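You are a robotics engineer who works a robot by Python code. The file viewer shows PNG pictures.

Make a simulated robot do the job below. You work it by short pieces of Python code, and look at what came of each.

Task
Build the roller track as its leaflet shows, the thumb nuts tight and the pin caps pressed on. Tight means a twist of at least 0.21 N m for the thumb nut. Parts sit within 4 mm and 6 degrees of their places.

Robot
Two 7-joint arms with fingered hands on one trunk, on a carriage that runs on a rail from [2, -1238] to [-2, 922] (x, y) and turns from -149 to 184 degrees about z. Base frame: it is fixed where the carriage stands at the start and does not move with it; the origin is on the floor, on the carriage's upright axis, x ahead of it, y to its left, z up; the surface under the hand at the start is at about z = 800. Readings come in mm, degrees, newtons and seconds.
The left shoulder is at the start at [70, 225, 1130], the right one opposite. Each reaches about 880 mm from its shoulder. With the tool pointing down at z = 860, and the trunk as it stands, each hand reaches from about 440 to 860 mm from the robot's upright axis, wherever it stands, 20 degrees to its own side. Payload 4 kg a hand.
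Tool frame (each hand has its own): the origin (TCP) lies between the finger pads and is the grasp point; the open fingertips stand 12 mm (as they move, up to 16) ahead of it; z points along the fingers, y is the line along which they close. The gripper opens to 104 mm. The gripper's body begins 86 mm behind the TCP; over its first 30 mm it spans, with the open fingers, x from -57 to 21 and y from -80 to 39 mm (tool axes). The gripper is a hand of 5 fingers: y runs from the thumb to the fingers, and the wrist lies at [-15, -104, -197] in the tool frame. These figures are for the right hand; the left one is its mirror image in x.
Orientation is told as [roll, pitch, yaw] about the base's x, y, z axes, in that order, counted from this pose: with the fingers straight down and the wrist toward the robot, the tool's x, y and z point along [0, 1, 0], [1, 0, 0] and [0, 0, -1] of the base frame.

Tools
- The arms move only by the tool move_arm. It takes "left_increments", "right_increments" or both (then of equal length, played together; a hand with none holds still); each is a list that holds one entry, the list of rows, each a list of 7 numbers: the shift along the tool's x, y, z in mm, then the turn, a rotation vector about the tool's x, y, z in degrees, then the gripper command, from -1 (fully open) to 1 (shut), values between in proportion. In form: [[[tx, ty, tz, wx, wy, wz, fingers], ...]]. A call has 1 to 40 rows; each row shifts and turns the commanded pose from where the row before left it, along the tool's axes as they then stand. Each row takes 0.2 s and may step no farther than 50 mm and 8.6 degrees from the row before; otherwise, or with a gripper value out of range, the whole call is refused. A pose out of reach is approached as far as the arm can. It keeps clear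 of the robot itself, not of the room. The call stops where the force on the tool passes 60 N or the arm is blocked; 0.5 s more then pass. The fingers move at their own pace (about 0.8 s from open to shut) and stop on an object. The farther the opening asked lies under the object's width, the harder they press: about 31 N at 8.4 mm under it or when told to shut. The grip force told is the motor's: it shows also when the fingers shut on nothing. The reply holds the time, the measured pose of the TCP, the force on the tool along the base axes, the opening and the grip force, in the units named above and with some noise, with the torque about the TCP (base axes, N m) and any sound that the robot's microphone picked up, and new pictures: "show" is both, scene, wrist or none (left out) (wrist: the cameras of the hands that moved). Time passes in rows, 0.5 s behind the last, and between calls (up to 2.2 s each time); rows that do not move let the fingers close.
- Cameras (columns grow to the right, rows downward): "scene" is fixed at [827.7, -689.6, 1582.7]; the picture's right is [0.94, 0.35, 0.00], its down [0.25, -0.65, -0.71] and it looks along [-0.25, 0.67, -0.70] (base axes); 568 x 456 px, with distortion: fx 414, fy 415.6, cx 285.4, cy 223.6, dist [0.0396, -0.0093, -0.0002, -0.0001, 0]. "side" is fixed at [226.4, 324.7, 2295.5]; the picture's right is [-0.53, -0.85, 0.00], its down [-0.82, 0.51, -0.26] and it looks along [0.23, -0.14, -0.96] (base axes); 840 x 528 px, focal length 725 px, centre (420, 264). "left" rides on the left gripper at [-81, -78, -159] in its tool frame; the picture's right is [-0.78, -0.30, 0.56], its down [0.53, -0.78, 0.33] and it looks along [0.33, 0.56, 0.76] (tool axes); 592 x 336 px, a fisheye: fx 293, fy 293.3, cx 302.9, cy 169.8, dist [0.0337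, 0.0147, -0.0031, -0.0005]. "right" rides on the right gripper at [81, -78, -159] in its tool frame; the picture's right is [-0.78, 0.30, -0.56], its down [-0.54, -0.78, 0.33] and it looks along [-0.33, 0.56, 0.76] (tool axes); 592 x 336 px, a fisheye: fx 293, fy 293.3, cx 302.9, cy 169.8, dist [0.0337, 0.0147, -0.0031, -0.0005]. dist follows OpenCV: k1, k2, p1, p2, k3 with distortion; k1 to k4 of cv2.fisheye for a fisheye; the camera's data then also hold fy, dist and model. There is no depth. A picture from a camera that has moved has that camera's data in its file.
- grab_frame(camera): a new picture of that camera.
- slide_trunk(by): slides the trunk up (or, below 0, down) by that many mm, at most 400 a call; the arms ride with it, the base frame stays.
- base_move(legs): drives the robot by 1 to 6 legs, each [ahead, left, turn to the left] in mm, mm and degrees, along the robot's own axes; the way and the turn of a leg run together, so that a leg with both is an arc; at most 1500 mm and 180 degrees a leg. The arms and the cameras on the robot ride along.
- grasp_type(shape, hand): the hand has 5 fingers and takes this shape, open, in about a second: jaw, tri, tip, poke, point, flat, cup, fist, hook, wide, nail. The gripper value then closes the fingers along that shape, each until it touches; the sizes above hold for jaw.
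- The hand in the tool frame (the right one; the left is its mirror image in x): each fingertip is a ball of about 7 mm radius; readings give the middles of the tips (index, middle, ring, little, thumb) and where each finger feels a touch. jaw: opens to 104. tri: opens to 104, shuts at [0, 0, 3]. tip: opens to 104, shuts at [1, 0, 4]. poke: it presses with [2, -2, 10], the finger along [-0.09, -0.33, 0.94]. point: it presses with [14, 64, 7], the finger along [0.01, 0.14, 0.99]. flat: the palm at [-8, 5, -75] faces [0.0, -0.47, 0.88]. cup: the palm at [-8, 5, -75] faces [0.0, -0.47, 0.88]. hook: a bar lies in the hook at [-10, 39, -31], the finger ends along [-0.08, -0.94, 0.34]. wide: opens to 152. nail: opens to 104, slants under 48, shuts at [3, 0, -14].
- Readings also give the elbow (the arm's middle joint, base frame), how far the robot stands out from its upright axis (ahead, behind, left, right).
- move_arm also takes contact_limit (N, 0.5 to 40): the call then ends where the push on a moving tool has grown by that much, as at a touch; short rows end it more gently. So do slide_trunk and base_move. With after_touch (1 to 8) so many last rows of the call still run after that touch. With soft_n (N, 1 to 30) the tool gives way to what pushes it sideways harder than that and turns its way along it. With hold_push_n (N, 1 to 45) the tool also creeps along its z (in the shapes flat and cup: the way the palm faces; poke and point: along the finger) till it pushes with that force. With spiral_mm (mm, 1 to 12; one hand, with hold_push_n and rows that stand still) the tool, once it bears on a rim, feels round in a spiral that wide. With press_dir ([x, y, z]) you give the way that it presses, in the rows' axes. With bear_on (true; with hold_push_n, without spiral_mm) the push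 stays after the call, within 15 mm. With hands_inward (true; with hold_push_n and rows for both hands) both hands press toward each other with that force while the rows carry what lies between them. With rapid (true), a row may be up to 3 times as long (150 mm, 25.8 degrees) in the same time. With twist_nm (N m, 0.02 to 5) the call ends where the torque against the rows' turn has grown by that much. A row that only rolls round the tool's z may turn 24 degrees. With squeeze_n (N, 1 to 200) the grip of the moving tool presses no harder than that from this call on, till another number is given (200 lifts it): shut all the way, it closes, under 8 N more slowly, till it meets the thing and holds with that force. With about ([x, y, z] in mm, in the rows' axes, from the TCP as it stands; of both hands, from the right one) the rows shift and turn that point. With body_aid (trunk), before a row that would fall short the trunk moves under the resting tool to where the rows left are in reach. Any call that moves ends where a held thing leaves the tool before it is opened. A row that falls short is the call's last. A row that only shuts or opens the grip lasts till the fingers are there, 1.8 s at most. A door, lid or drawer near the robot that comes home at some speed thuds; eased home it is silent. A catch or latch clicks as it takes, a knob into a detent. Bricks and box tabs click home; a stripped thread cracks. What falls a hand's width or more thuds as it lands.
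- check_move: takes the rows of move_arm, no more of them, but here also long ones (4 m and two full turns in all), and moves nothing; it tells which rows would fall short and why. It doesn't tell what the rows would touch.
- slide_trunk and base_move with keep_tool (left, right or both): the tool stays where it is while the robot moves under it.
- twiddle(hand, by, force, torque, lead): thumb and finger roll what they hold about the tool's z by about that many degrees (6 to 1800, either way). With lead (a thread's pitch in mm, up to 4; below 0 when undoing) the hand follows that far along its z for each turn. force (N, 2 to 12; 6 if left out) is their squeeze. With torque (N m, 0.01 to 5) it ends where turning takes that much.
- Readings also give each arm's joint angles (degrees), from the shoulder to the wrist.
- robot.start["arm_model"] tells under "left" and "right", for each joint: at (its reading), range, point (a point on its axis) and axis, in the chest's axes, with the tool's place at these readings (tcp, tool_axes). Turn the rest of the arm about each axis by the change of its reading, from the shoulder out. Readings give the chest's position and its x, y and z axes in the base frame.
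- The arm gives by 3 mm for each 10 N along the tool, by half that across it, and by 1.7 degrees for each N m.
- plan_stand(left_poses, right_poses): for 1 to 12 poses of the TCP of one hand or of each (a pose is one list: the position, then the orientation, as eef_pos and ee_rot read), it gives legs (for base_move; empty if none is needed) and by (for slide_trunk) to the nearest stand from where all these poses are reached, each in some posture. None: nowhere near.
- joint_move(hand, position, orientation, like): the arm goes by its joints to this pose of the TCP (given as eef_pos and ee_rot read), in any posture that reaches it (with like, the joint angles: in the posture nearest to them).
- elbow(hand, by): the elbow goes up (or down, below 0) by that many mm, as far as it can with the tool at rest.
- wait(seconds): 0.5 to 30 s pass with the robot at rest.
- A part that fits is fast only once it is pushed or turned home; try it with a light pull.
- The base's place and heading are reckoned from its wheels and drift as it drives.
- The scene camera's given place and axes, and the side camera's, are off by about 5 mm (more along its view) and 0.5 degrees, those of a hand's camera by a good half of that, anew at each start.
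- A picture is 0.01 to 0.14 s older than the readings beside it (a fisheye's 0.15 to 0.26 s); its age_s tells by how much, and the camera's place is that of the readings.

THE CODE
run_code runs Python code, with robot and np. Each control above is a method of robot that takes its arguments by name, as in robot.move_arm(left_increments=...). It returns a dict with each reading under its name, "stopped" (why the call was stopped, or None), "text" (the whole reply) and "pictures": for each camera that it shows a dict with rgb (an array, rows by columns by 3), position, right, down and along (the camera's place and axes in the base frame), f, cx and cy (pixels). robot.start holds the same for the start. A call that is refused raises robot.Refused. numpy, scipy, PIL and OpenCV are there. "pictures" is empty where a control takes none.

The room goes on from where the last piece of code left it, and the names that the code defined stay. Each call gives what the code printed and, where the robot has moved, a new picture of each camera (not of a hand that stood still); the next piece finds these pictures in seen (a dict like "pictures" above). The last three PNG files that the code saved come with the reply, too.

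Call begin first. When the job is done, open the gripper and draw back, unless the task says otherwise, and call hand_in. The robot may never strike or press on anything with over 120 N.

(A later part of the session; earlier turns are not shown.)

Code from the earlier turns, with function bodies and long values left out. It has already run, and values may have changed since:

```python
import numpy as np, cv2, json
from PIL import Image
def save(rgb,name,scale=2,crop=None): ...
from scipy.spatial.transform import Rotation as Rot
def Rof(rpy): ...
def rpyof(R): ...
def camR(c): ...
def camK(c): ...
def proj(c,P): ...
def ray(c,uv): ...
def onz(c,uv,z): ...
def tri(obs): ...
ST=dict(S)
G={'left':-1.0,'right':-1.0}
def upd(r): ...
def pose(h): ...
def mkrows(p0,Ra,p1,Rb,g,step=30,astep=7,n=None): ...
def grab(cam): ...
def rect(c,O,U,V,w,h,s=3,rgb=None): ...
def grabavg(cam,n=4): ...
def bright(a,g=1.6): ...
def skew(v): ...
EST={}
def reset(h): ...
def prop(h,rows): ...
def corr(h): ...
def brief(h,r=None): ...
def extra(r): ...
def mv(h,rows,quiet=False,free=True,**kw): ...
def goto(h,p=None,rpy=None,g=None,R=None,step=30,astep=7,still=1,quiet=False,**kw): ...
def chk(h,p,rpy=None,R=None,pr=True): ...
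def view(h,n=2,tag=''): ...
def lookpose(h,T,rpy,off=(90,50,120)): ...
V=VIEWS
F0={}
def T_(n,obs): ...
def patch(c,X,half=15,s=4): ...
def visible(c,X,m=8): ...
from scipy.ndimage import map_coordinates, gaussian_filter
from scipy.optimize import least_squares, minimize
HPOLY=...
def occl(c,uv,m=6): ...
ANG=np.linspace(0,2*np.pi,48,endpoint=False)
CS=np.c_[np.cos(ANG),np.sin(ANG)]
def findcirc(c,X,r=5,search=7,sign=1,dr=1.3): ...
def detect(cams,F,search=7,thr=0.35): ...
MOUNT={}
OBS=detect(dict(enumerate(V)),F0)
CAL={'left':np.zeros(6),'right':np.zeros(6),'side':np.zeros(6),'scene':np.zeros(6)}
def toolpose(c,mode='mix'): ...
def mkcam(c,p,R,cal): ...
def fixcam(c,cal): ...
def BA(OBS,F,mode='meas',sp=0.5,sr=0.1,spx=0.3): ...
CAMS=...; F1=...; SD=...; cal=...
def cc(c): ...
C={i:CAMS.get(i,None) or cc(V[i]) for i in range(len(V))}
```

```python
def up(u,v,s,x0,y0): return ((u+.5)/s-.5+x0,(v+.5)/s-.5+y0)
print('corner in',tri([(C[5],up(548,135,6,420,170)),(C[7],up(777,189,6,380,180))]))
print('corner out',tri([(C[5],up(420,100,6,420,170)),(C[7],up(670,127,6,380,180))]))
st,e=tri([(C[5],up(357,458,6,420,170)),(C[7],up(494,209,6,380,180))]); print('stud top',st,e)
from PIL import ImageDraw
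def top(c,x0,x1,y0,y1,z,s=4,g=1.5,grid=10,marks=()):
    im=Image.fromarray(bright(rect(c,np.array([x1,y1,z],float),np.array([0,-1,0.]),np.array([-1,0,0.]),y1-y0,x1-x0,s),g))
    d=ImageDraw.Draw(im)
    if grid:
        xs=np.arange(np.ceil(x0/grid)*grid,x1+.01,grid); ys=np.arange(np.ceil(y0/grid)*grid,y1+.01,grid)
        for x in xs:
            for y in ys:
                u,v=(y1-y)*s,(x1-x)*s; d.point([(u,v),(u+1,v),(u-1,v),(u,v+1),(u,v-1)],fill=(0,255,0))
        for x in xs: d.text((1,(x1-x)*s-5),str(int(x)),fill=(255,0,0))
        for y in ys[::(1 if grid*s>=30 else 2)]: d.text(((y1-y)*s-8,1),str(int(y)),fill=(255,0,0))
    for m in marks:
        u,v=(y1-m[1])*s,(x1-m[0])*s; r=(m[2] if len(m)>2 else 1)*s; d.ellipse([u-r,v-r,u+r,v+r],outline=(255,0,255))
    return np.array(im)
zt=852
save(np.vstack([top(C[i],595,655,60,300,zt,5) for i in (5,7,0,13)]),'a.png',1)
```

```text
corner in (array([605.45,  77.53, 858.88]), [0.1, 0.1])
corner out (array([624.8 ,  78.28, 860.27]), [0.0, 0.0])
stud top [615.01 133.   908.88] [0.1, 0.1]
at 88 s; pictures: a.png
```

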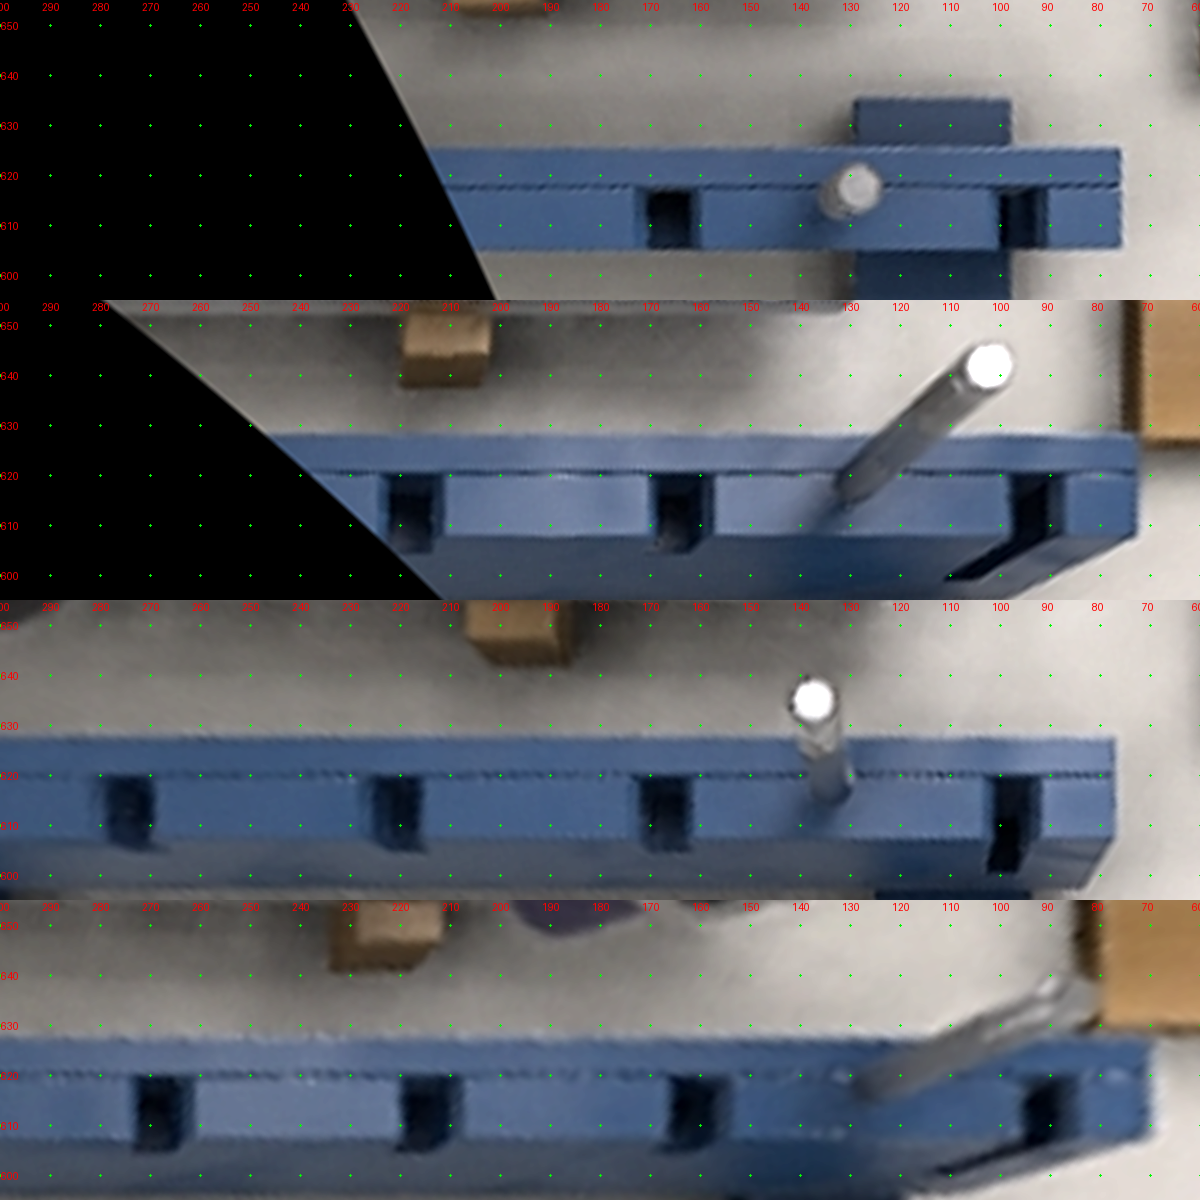

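```python
zt=860
save(np.vstack([top(C[i],595,635,60,360,zt,5) for i in (5,7,0,1,13,24)]+[top(C[i],425,470,60,360,zt,5) for i in (11,12,13,24)]),'a.png',1)
save(np.vstack([top(C[i],595,635,340,640,zt,5,2) for i in (1,2,3,14,16,17)]+[top(C[i],425,470,340,640,zt,5,2) for i in (12,14,15)]),'b.png',1)
```

```text
at 88 s; pictures: b.png
```

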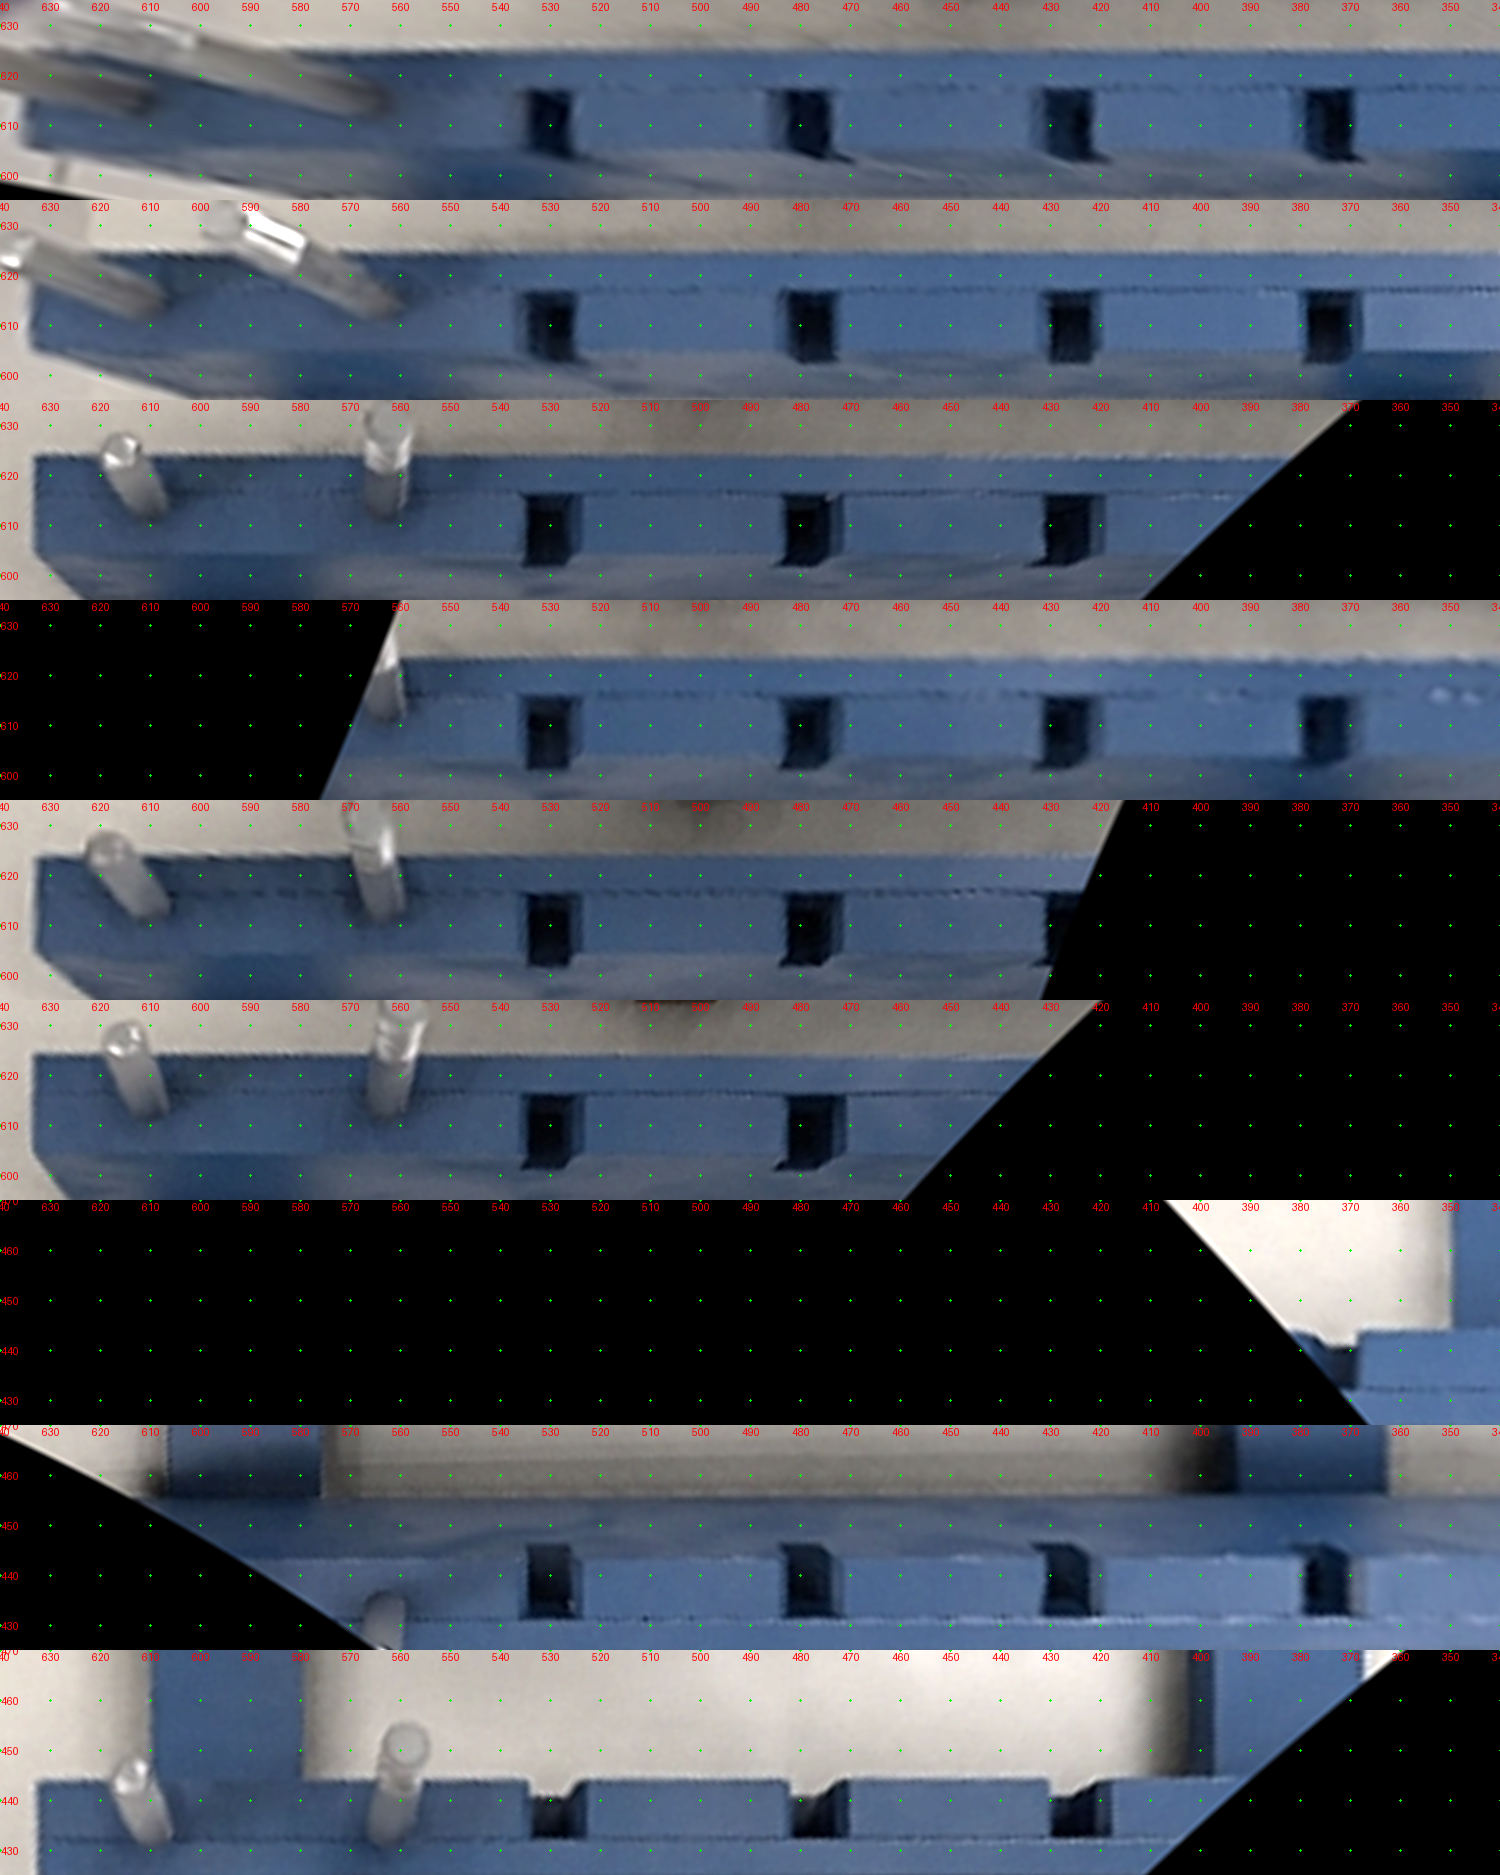

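View /workdir/runs/start0/a.png

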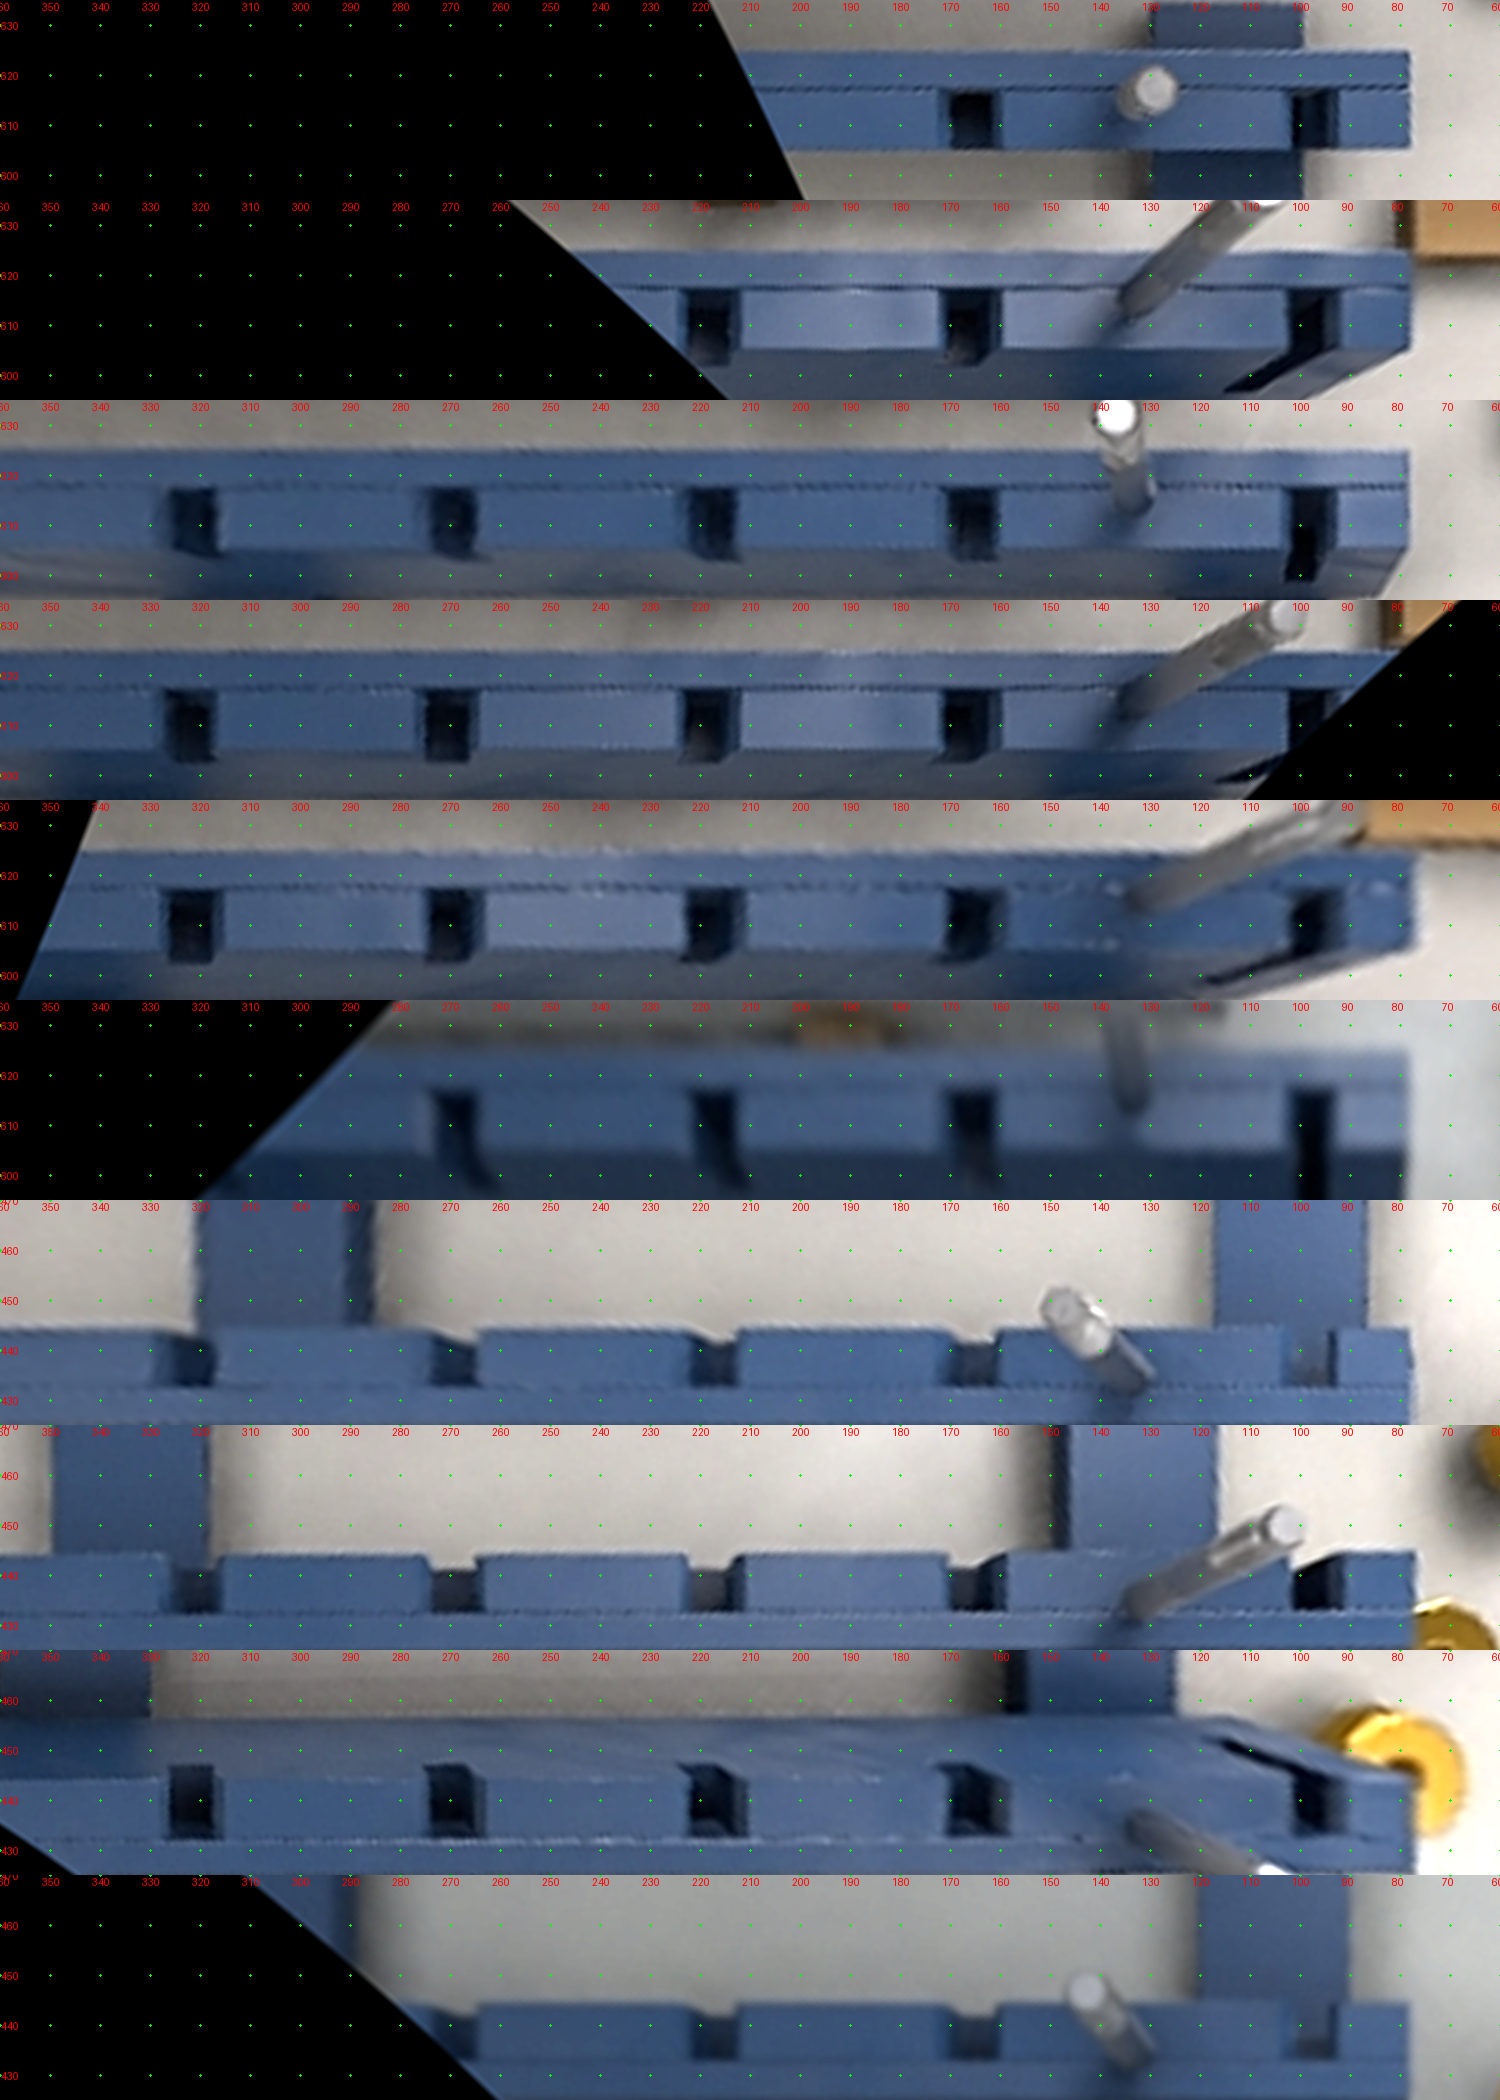

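```python
save(bright(V[18]['rgb'],1.2),'a.png',4,(0,0,320,310))
save(bright(V[19]['rgb'],1.2),'b.png',4,(0,40,330,336))
save(np.vstack([top(C[i],420,640,-430,-10,835,2.5,1.2,20) for i in (18,19)]),'c.png',1)
```

```text
at 88 s; pictures: a.png, b.png, c.png
```

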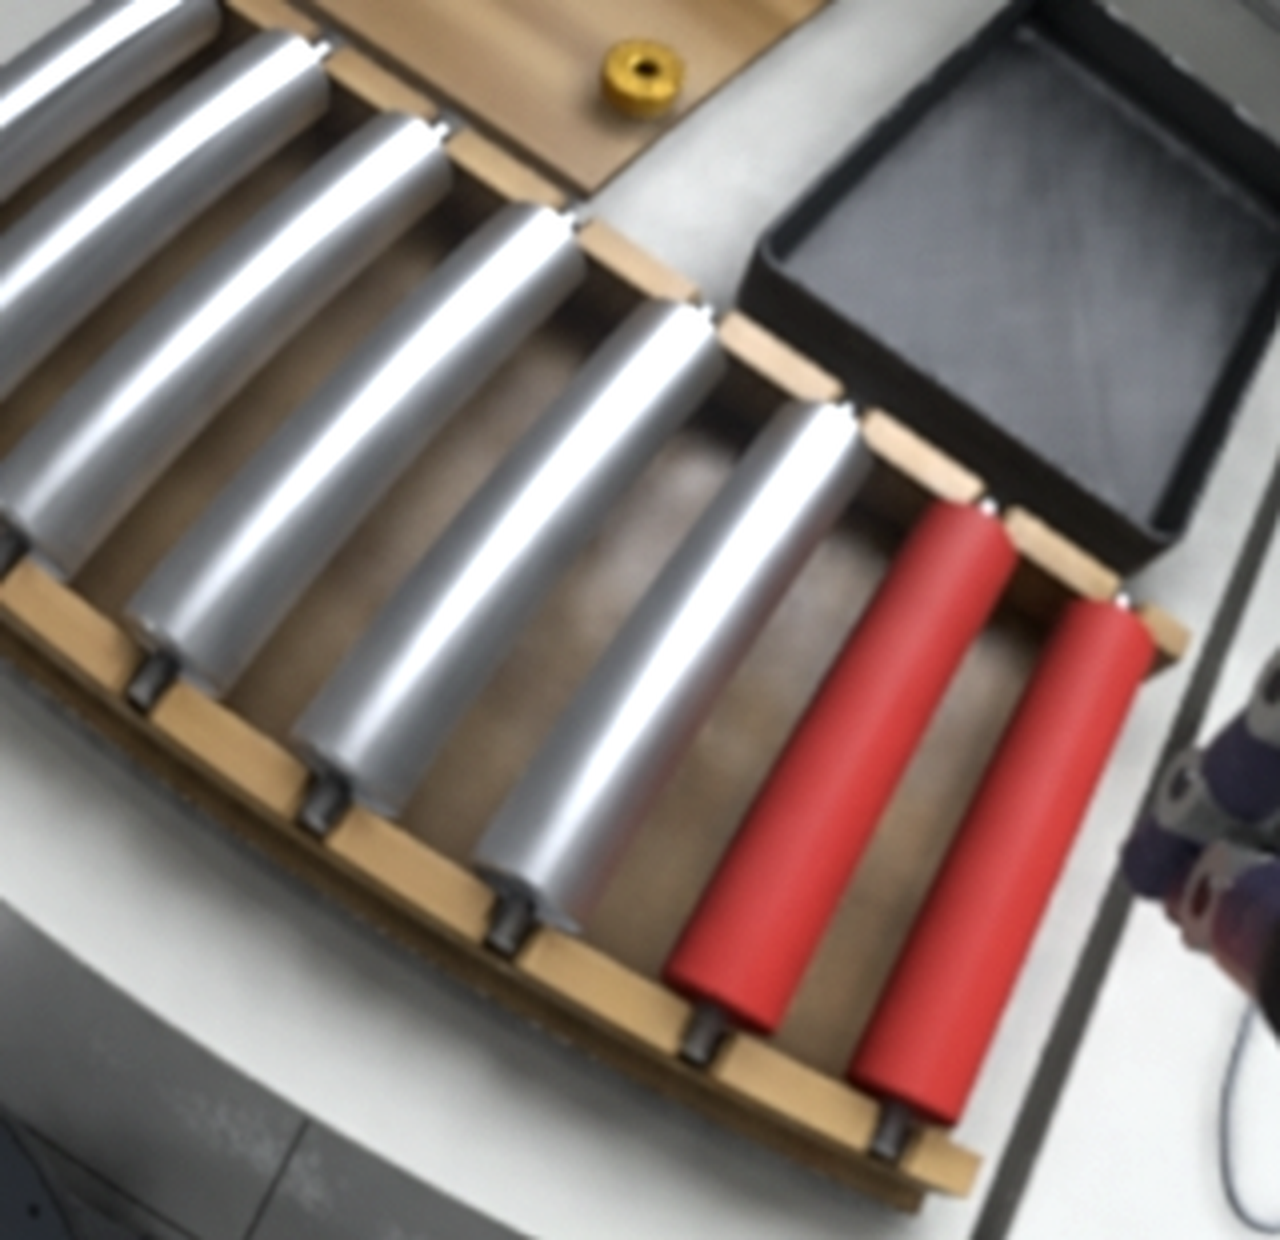

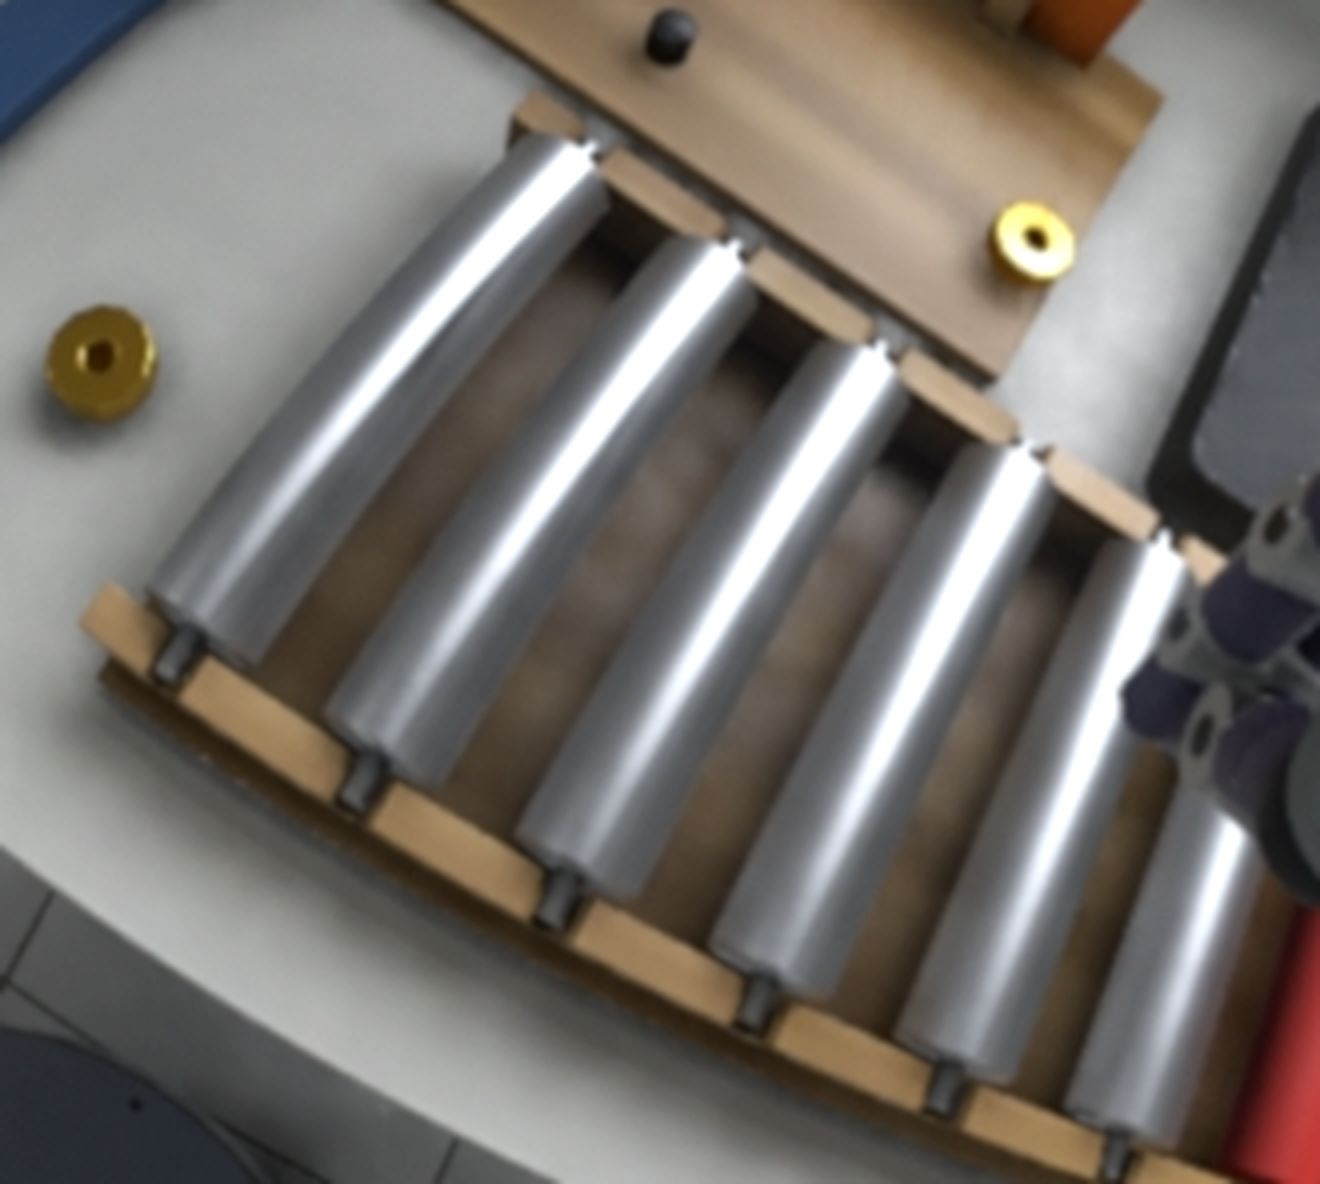

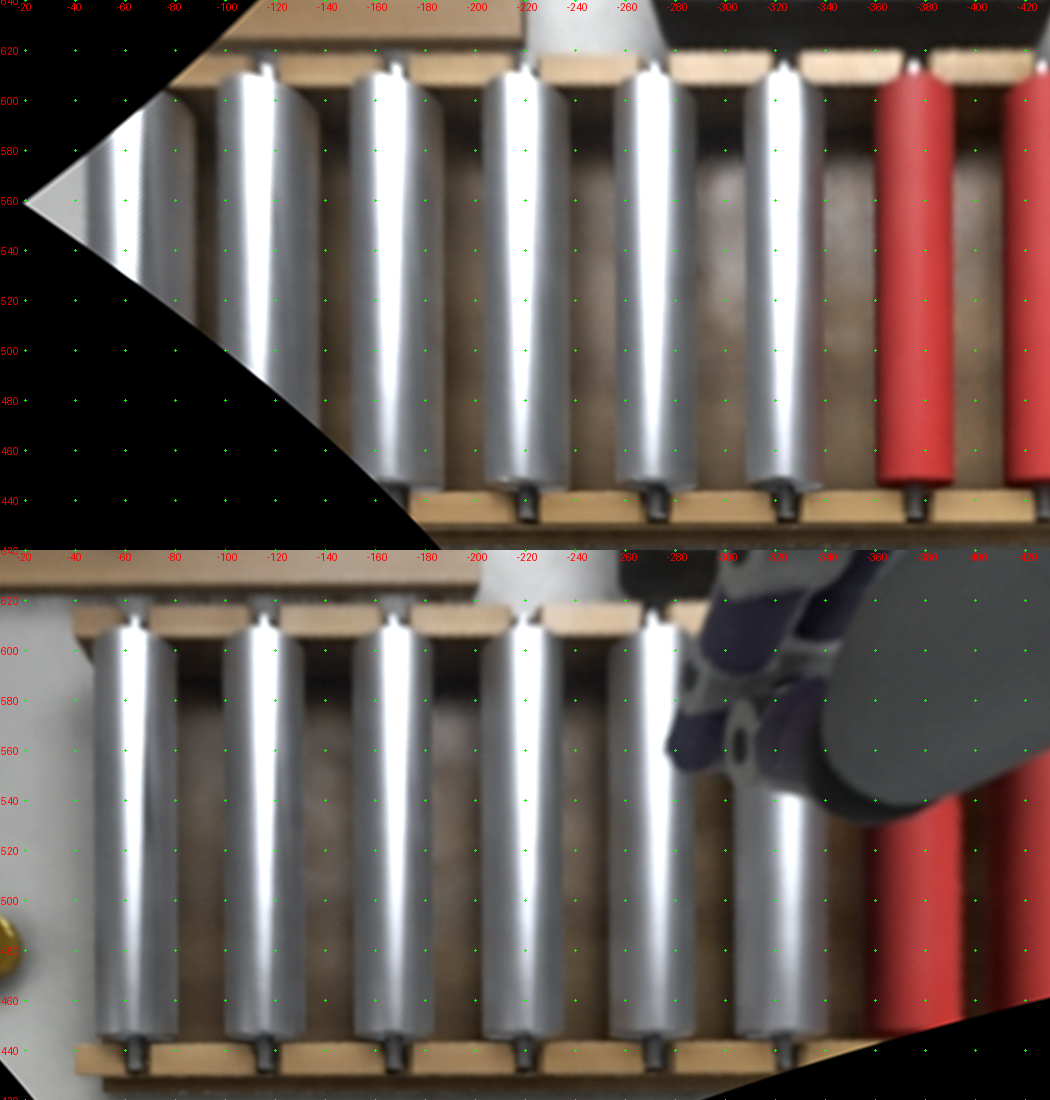

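```python
goto('right',[520,-330,1130],[0,0,0],still=1)
print(ST['right_joint angles'])
j=list(ST['right_joint angles']); like=[j[0],j[1],j[2],j[3],j[4]+180,-j[5],j[6]+180]
try:
    r=upd(robot.joint_move(hand='right',position=[540,-330,1130],orientation=[0,0,20],like=like)); reset('right'); print(r['text'])
except robot.Refused as e: print(e)
```

```text
r: p=[519.1, -330.7, 1129.9] rot=[0.2, 0.0, -0.2] F=[-0.1, -0.1, 0.0] T=[0.0, 0.01, -0.02] w=0.0 gf=31.5 
[110.1, 69.3, -78.8, 109.4, -97.0, 87.5, -140.0]
time_s: 96.7
left_eef_pos: [520.4, 600.3, 1050.4]
left_ee_rot: [0.1, 0.0, -0.1]
left_force: [-0.4, 0.2, -0.6]
left_ft_torque: [0.03, 0.02, -0.01]
left_width: 0.0
left_grasp_force: 31.0
left_shape: jaw
left_fingertips: [[-7.1, 0.3, 3.1], [9.5, 1.3, 3.3], [26.7, 4.1, 0.8], [43.2, 5.6, -12.6], [-1.4, 8.2, -2.9]]
left_joint angles: [72.0, 83.8, -48.8, 79.3, 87.4, -75.7, -6.2]
left_elbow: [121.5, 559.8, 1126.6]
right_eef_pos: [539.2, -331.2, 1129.2]
right_ee_rot: [-0.2, 0.1, 20.2]
right_force: [-0.8, 0.4, -0.6]
right_ft_torque: [0.0, -0.03, -0.03]
right_width: 0.0
right_grasp_force: 31.0
right_shape: jaw
right_fingertips: [[7.8, 1.9, 3.8], [-10.1, 2.1, 2.7], [-27.7, 4.3, 0.6], [-43.6, 5.9, -12.3], [-1.1, 2.0, 0.1]]
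right_joint angles: [106.1, 67.8, -75.6, 100.7, 92.5, -81.8, 14.8]
right_elbow: [207.1, -531.1, 1176.4]
trunk travel left (down, up): [-627.0, 313.0]
robot x, y, heading: [5.1, 5.6, 0.0]
stands out: [590.0, 228.0, 1142.0, 1458.0]
chest position: [-0.3, -0.4, 1130.1]
chest axes: [[1.0, 0.0, 0.0], [0.0, 1.0, -0.0001], [0.0, 0.0001, 1.0]]
at 97 s; pictures: scene, right, side
```

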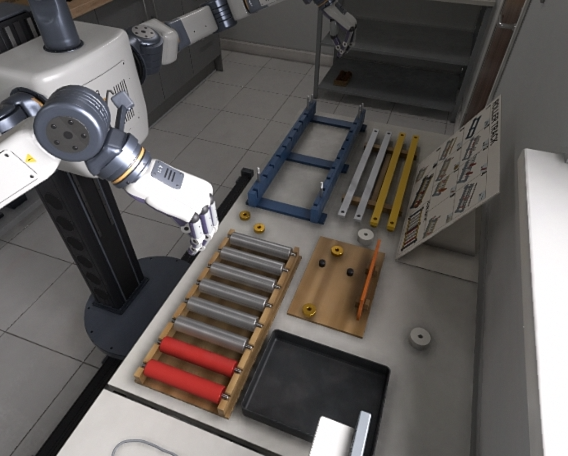

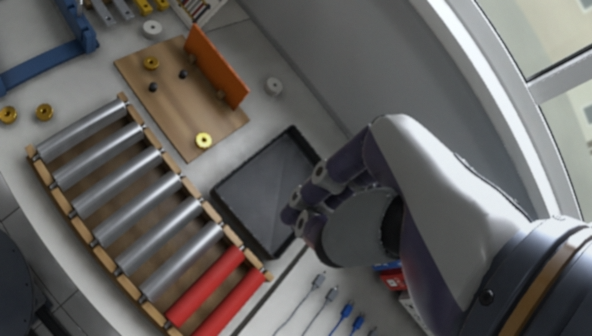

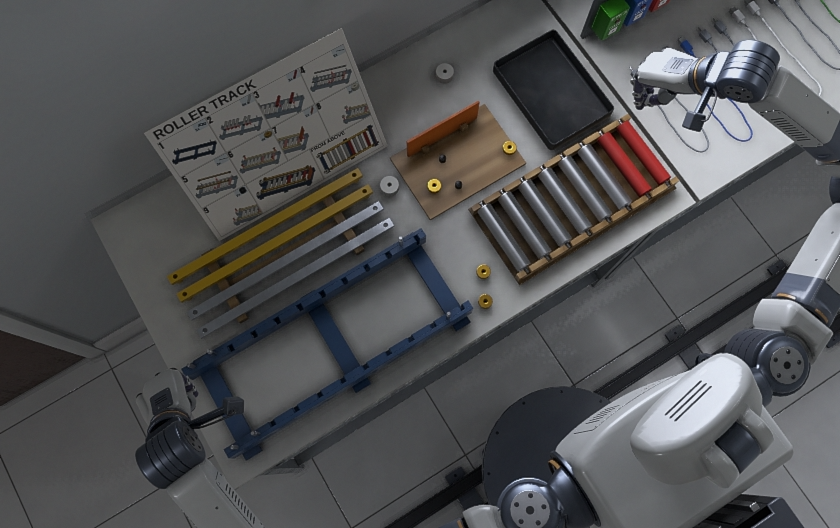

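```python
def gw(w): return float(np.clip(1-2*w/104.,-1,1))
def grip(h,g,n=1,quiet=False,**kw): return mv(h,[[0,0,0,0,0,0,float(g)]]*n,quiet=quiet,**kw)
goto('left',[530,120,1010],[0,0,0],g=gw(40))
goto('right',[620,-120,1000],[0,-20,80])
if chk('right',[630,-10,960],[0,-35,90]): goto('right',[630,-10,960],[0,-35,90],still=3)
ims=[]
for shp,w in(('jaw',40),('tri',40),('tip',40),('nail',40)):
    upd(robot.grasp_type(shape=shp,hand='left')); grip('left',gw(w),3,quiet=True)
    print(shp,ST['left_width'],ST['left_fingertips'])
    c=cc(view('right')); p=EST['left']['p']
    im=Image.fromarray(bright(rect(c,p+[-80,-5,120],np.array([1,0,0.]),np.array([0,0,-1.]),160,140,4),1.5)); d=ImageDraw.Draw(im)
    for x in range(-70,80,10):
        for z in range(-10,120,10): d.point([((x+80)*4+a,(120-z)*4+b) for a,b in((0,0),(1,0),(-1,0),(0,1),(0,-1))],fill=(0,255,0) if x and z else (255,0,0))
    ims.append(np.array(im))
save(np.vstack([np.hstack(ims[:2]),np.hstack(ims[2:])]),'a.png',1)
```

```text
l: p=[530.8, 120.6, 1012.1] rot=[0.1, 0.0, -0.1] F=[-0.5, -0.4, 0.0] T=[0.04, 0.01, -0.01] w=37.8 gf=0.0 
r: p=[620.2, -118.5, 1001.2] rot=[0.1, -20.3, 79.7] F=[-0.5, 0.5, 0.0] T=[-0.01, 0.03, 0.0] w=0.0 gf=31.4 
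r: p=[631.5, -9.9, 960.0] rot=[0.2, -34.9, 89.6] F=[0.2, 0.5, -0.2] T=[0.01, -0.01, -0.02] w=0.0 gf=31.4 
jaw 39.6 [[-6.1, 26.8, 3.1], [11.3, 27.3, 4.0], [25.9, 28.4, 0.9], [43.5, 30.4, -12.4], [0.1, -27.3, 3.4]]
tri 40.1 [[-8.9, 25.2, 3.4], [7.8, 27.1, 3.8], [25.8, -6.7, -56.0], [36.8, -8.5, -62.4], [0.1, -27.8, 2.7]]
tip 37.3 [[-0.5, 27.2, 3.9], [7.6, -4.5, -47.7], [24.9, -6.9, -54.8], [35.5, -7.8, -61.1], [0.6, -28.1, 3.1]]
nail 41.0 [[-0.8, 26.6, -14.0], [8.2, -4.2, -47.4], [24.9, -6.9, -54.8], [35.9, -7.9, -61.8], [-0.8, -28.0, -14.8]]
at 116 s; pictures: scene, right, left, side, a.png
```

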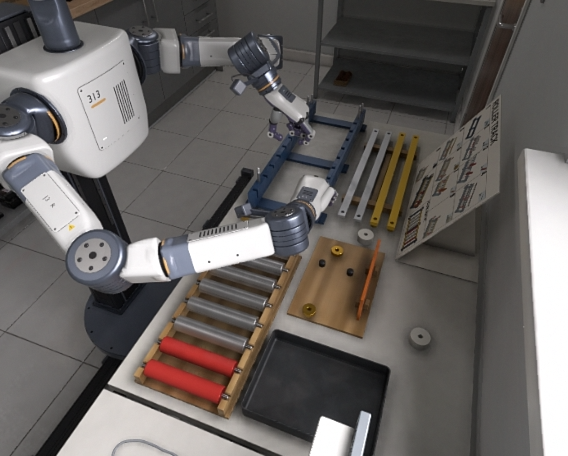

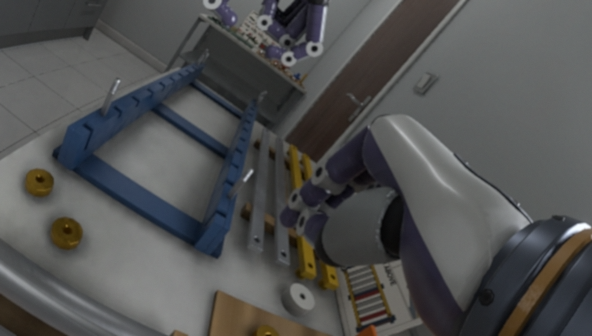

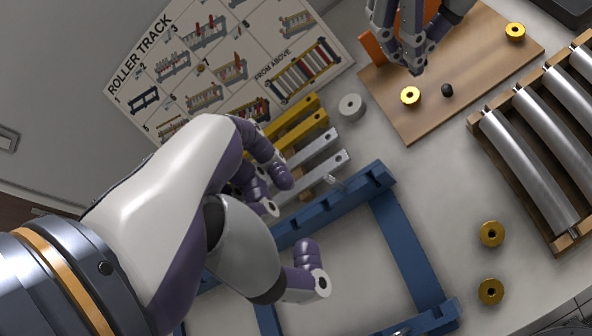

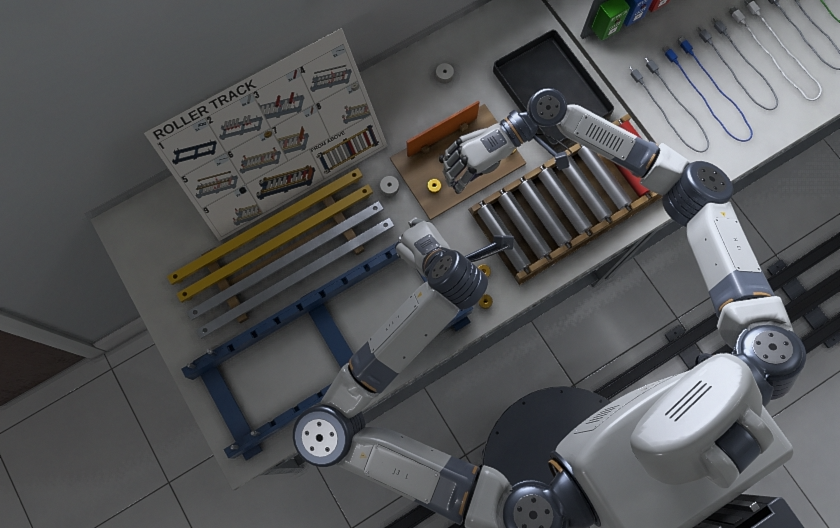

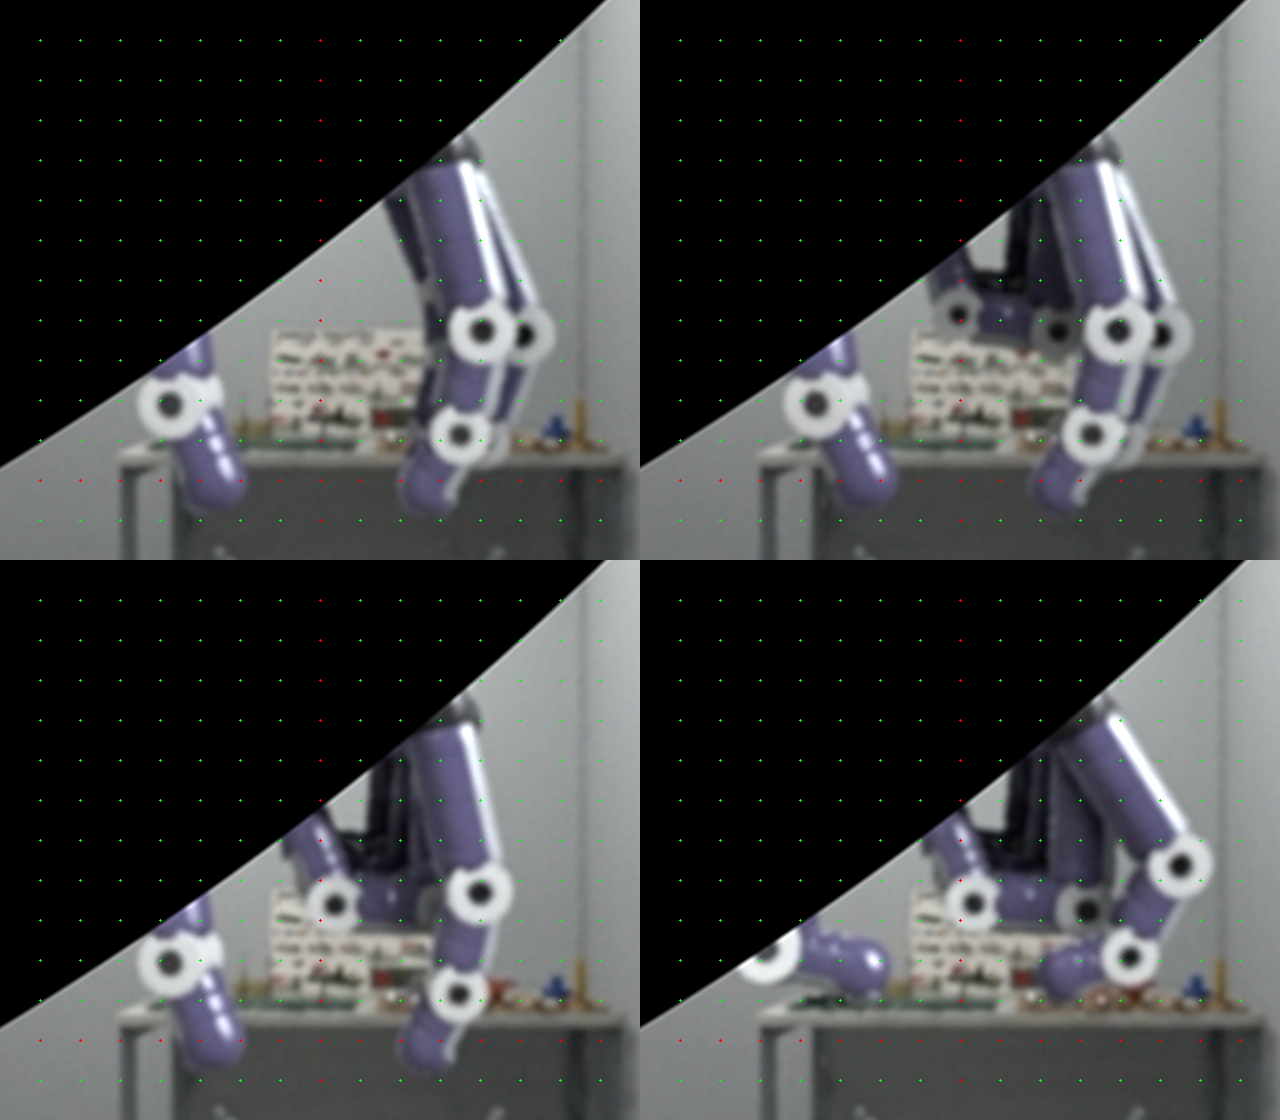

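```python
upd(robot.grasp_type(shape='jaw',hand='left')); G['left']=-1
goto('right',[600,-200,1050],[0,-20,80]); goto('right',[560,-480,1080],[0,0,30])
def Rtilt(yaw,t): # t>0: wrist leans to the thumb side (fingers' side raised)
    return Rof([0,-t,yaw])
goto('left',[540,60,980],R=Rtilt(-90,0),g=gw(40),still=3); a=view('left')
goto('left',[540,-64,930],R=Rtilt(-90,10),still=3); b=view('left')
goto('left',[660,-64,950],R=Rtilt(-90,10),still=3); c=view('left')
save(np.vstack([top(cc(v),420,630,-260,-20,835,2.5,1.2,10) for v in (a,b,c)]),'a.png',1)
```

```text
r: p=[599.5, -199.9, 1050.0] rot=[0.0, -20.1, 80.0] F=[0.6, -0.4, 0.6] T=[0.02, -0.02, 0.0] w=0.0 gf=30.8 
r: p=[561.4, -480.1, 1081.3] rot=[-0.2, 0.0, 30.2] F=[0.1, 0.3, -0.1] T=[0.01, -0.03, -0.01] w=0.0 gf=30.4 
l: p=[540.2, 61.4, 980.9] rot=[0.2, -0.1, -90.2] F=[0.1, -0.2, 0.0] T=[0.02, 0.0, -0.02] w=41.6 gf=0.1 
l: p=[539.3, -63.2, 929.6] rot=[0.1, -10.0, -90.2] F=[0.2, -0.3, -0.1] T=[0.02, -0.02, 0.01] w=41.6 gf=0.1 
l: p=[659.4, -64.1, 950.7] rot=[0.1, -10.0, -90.2] F=[0.2, 0.1, -0.1] T=[-0.01, 0.0, -0.03] w=41.6 gf=0.1
at 129 s; pictures: scene, right, left, side, a.png
```

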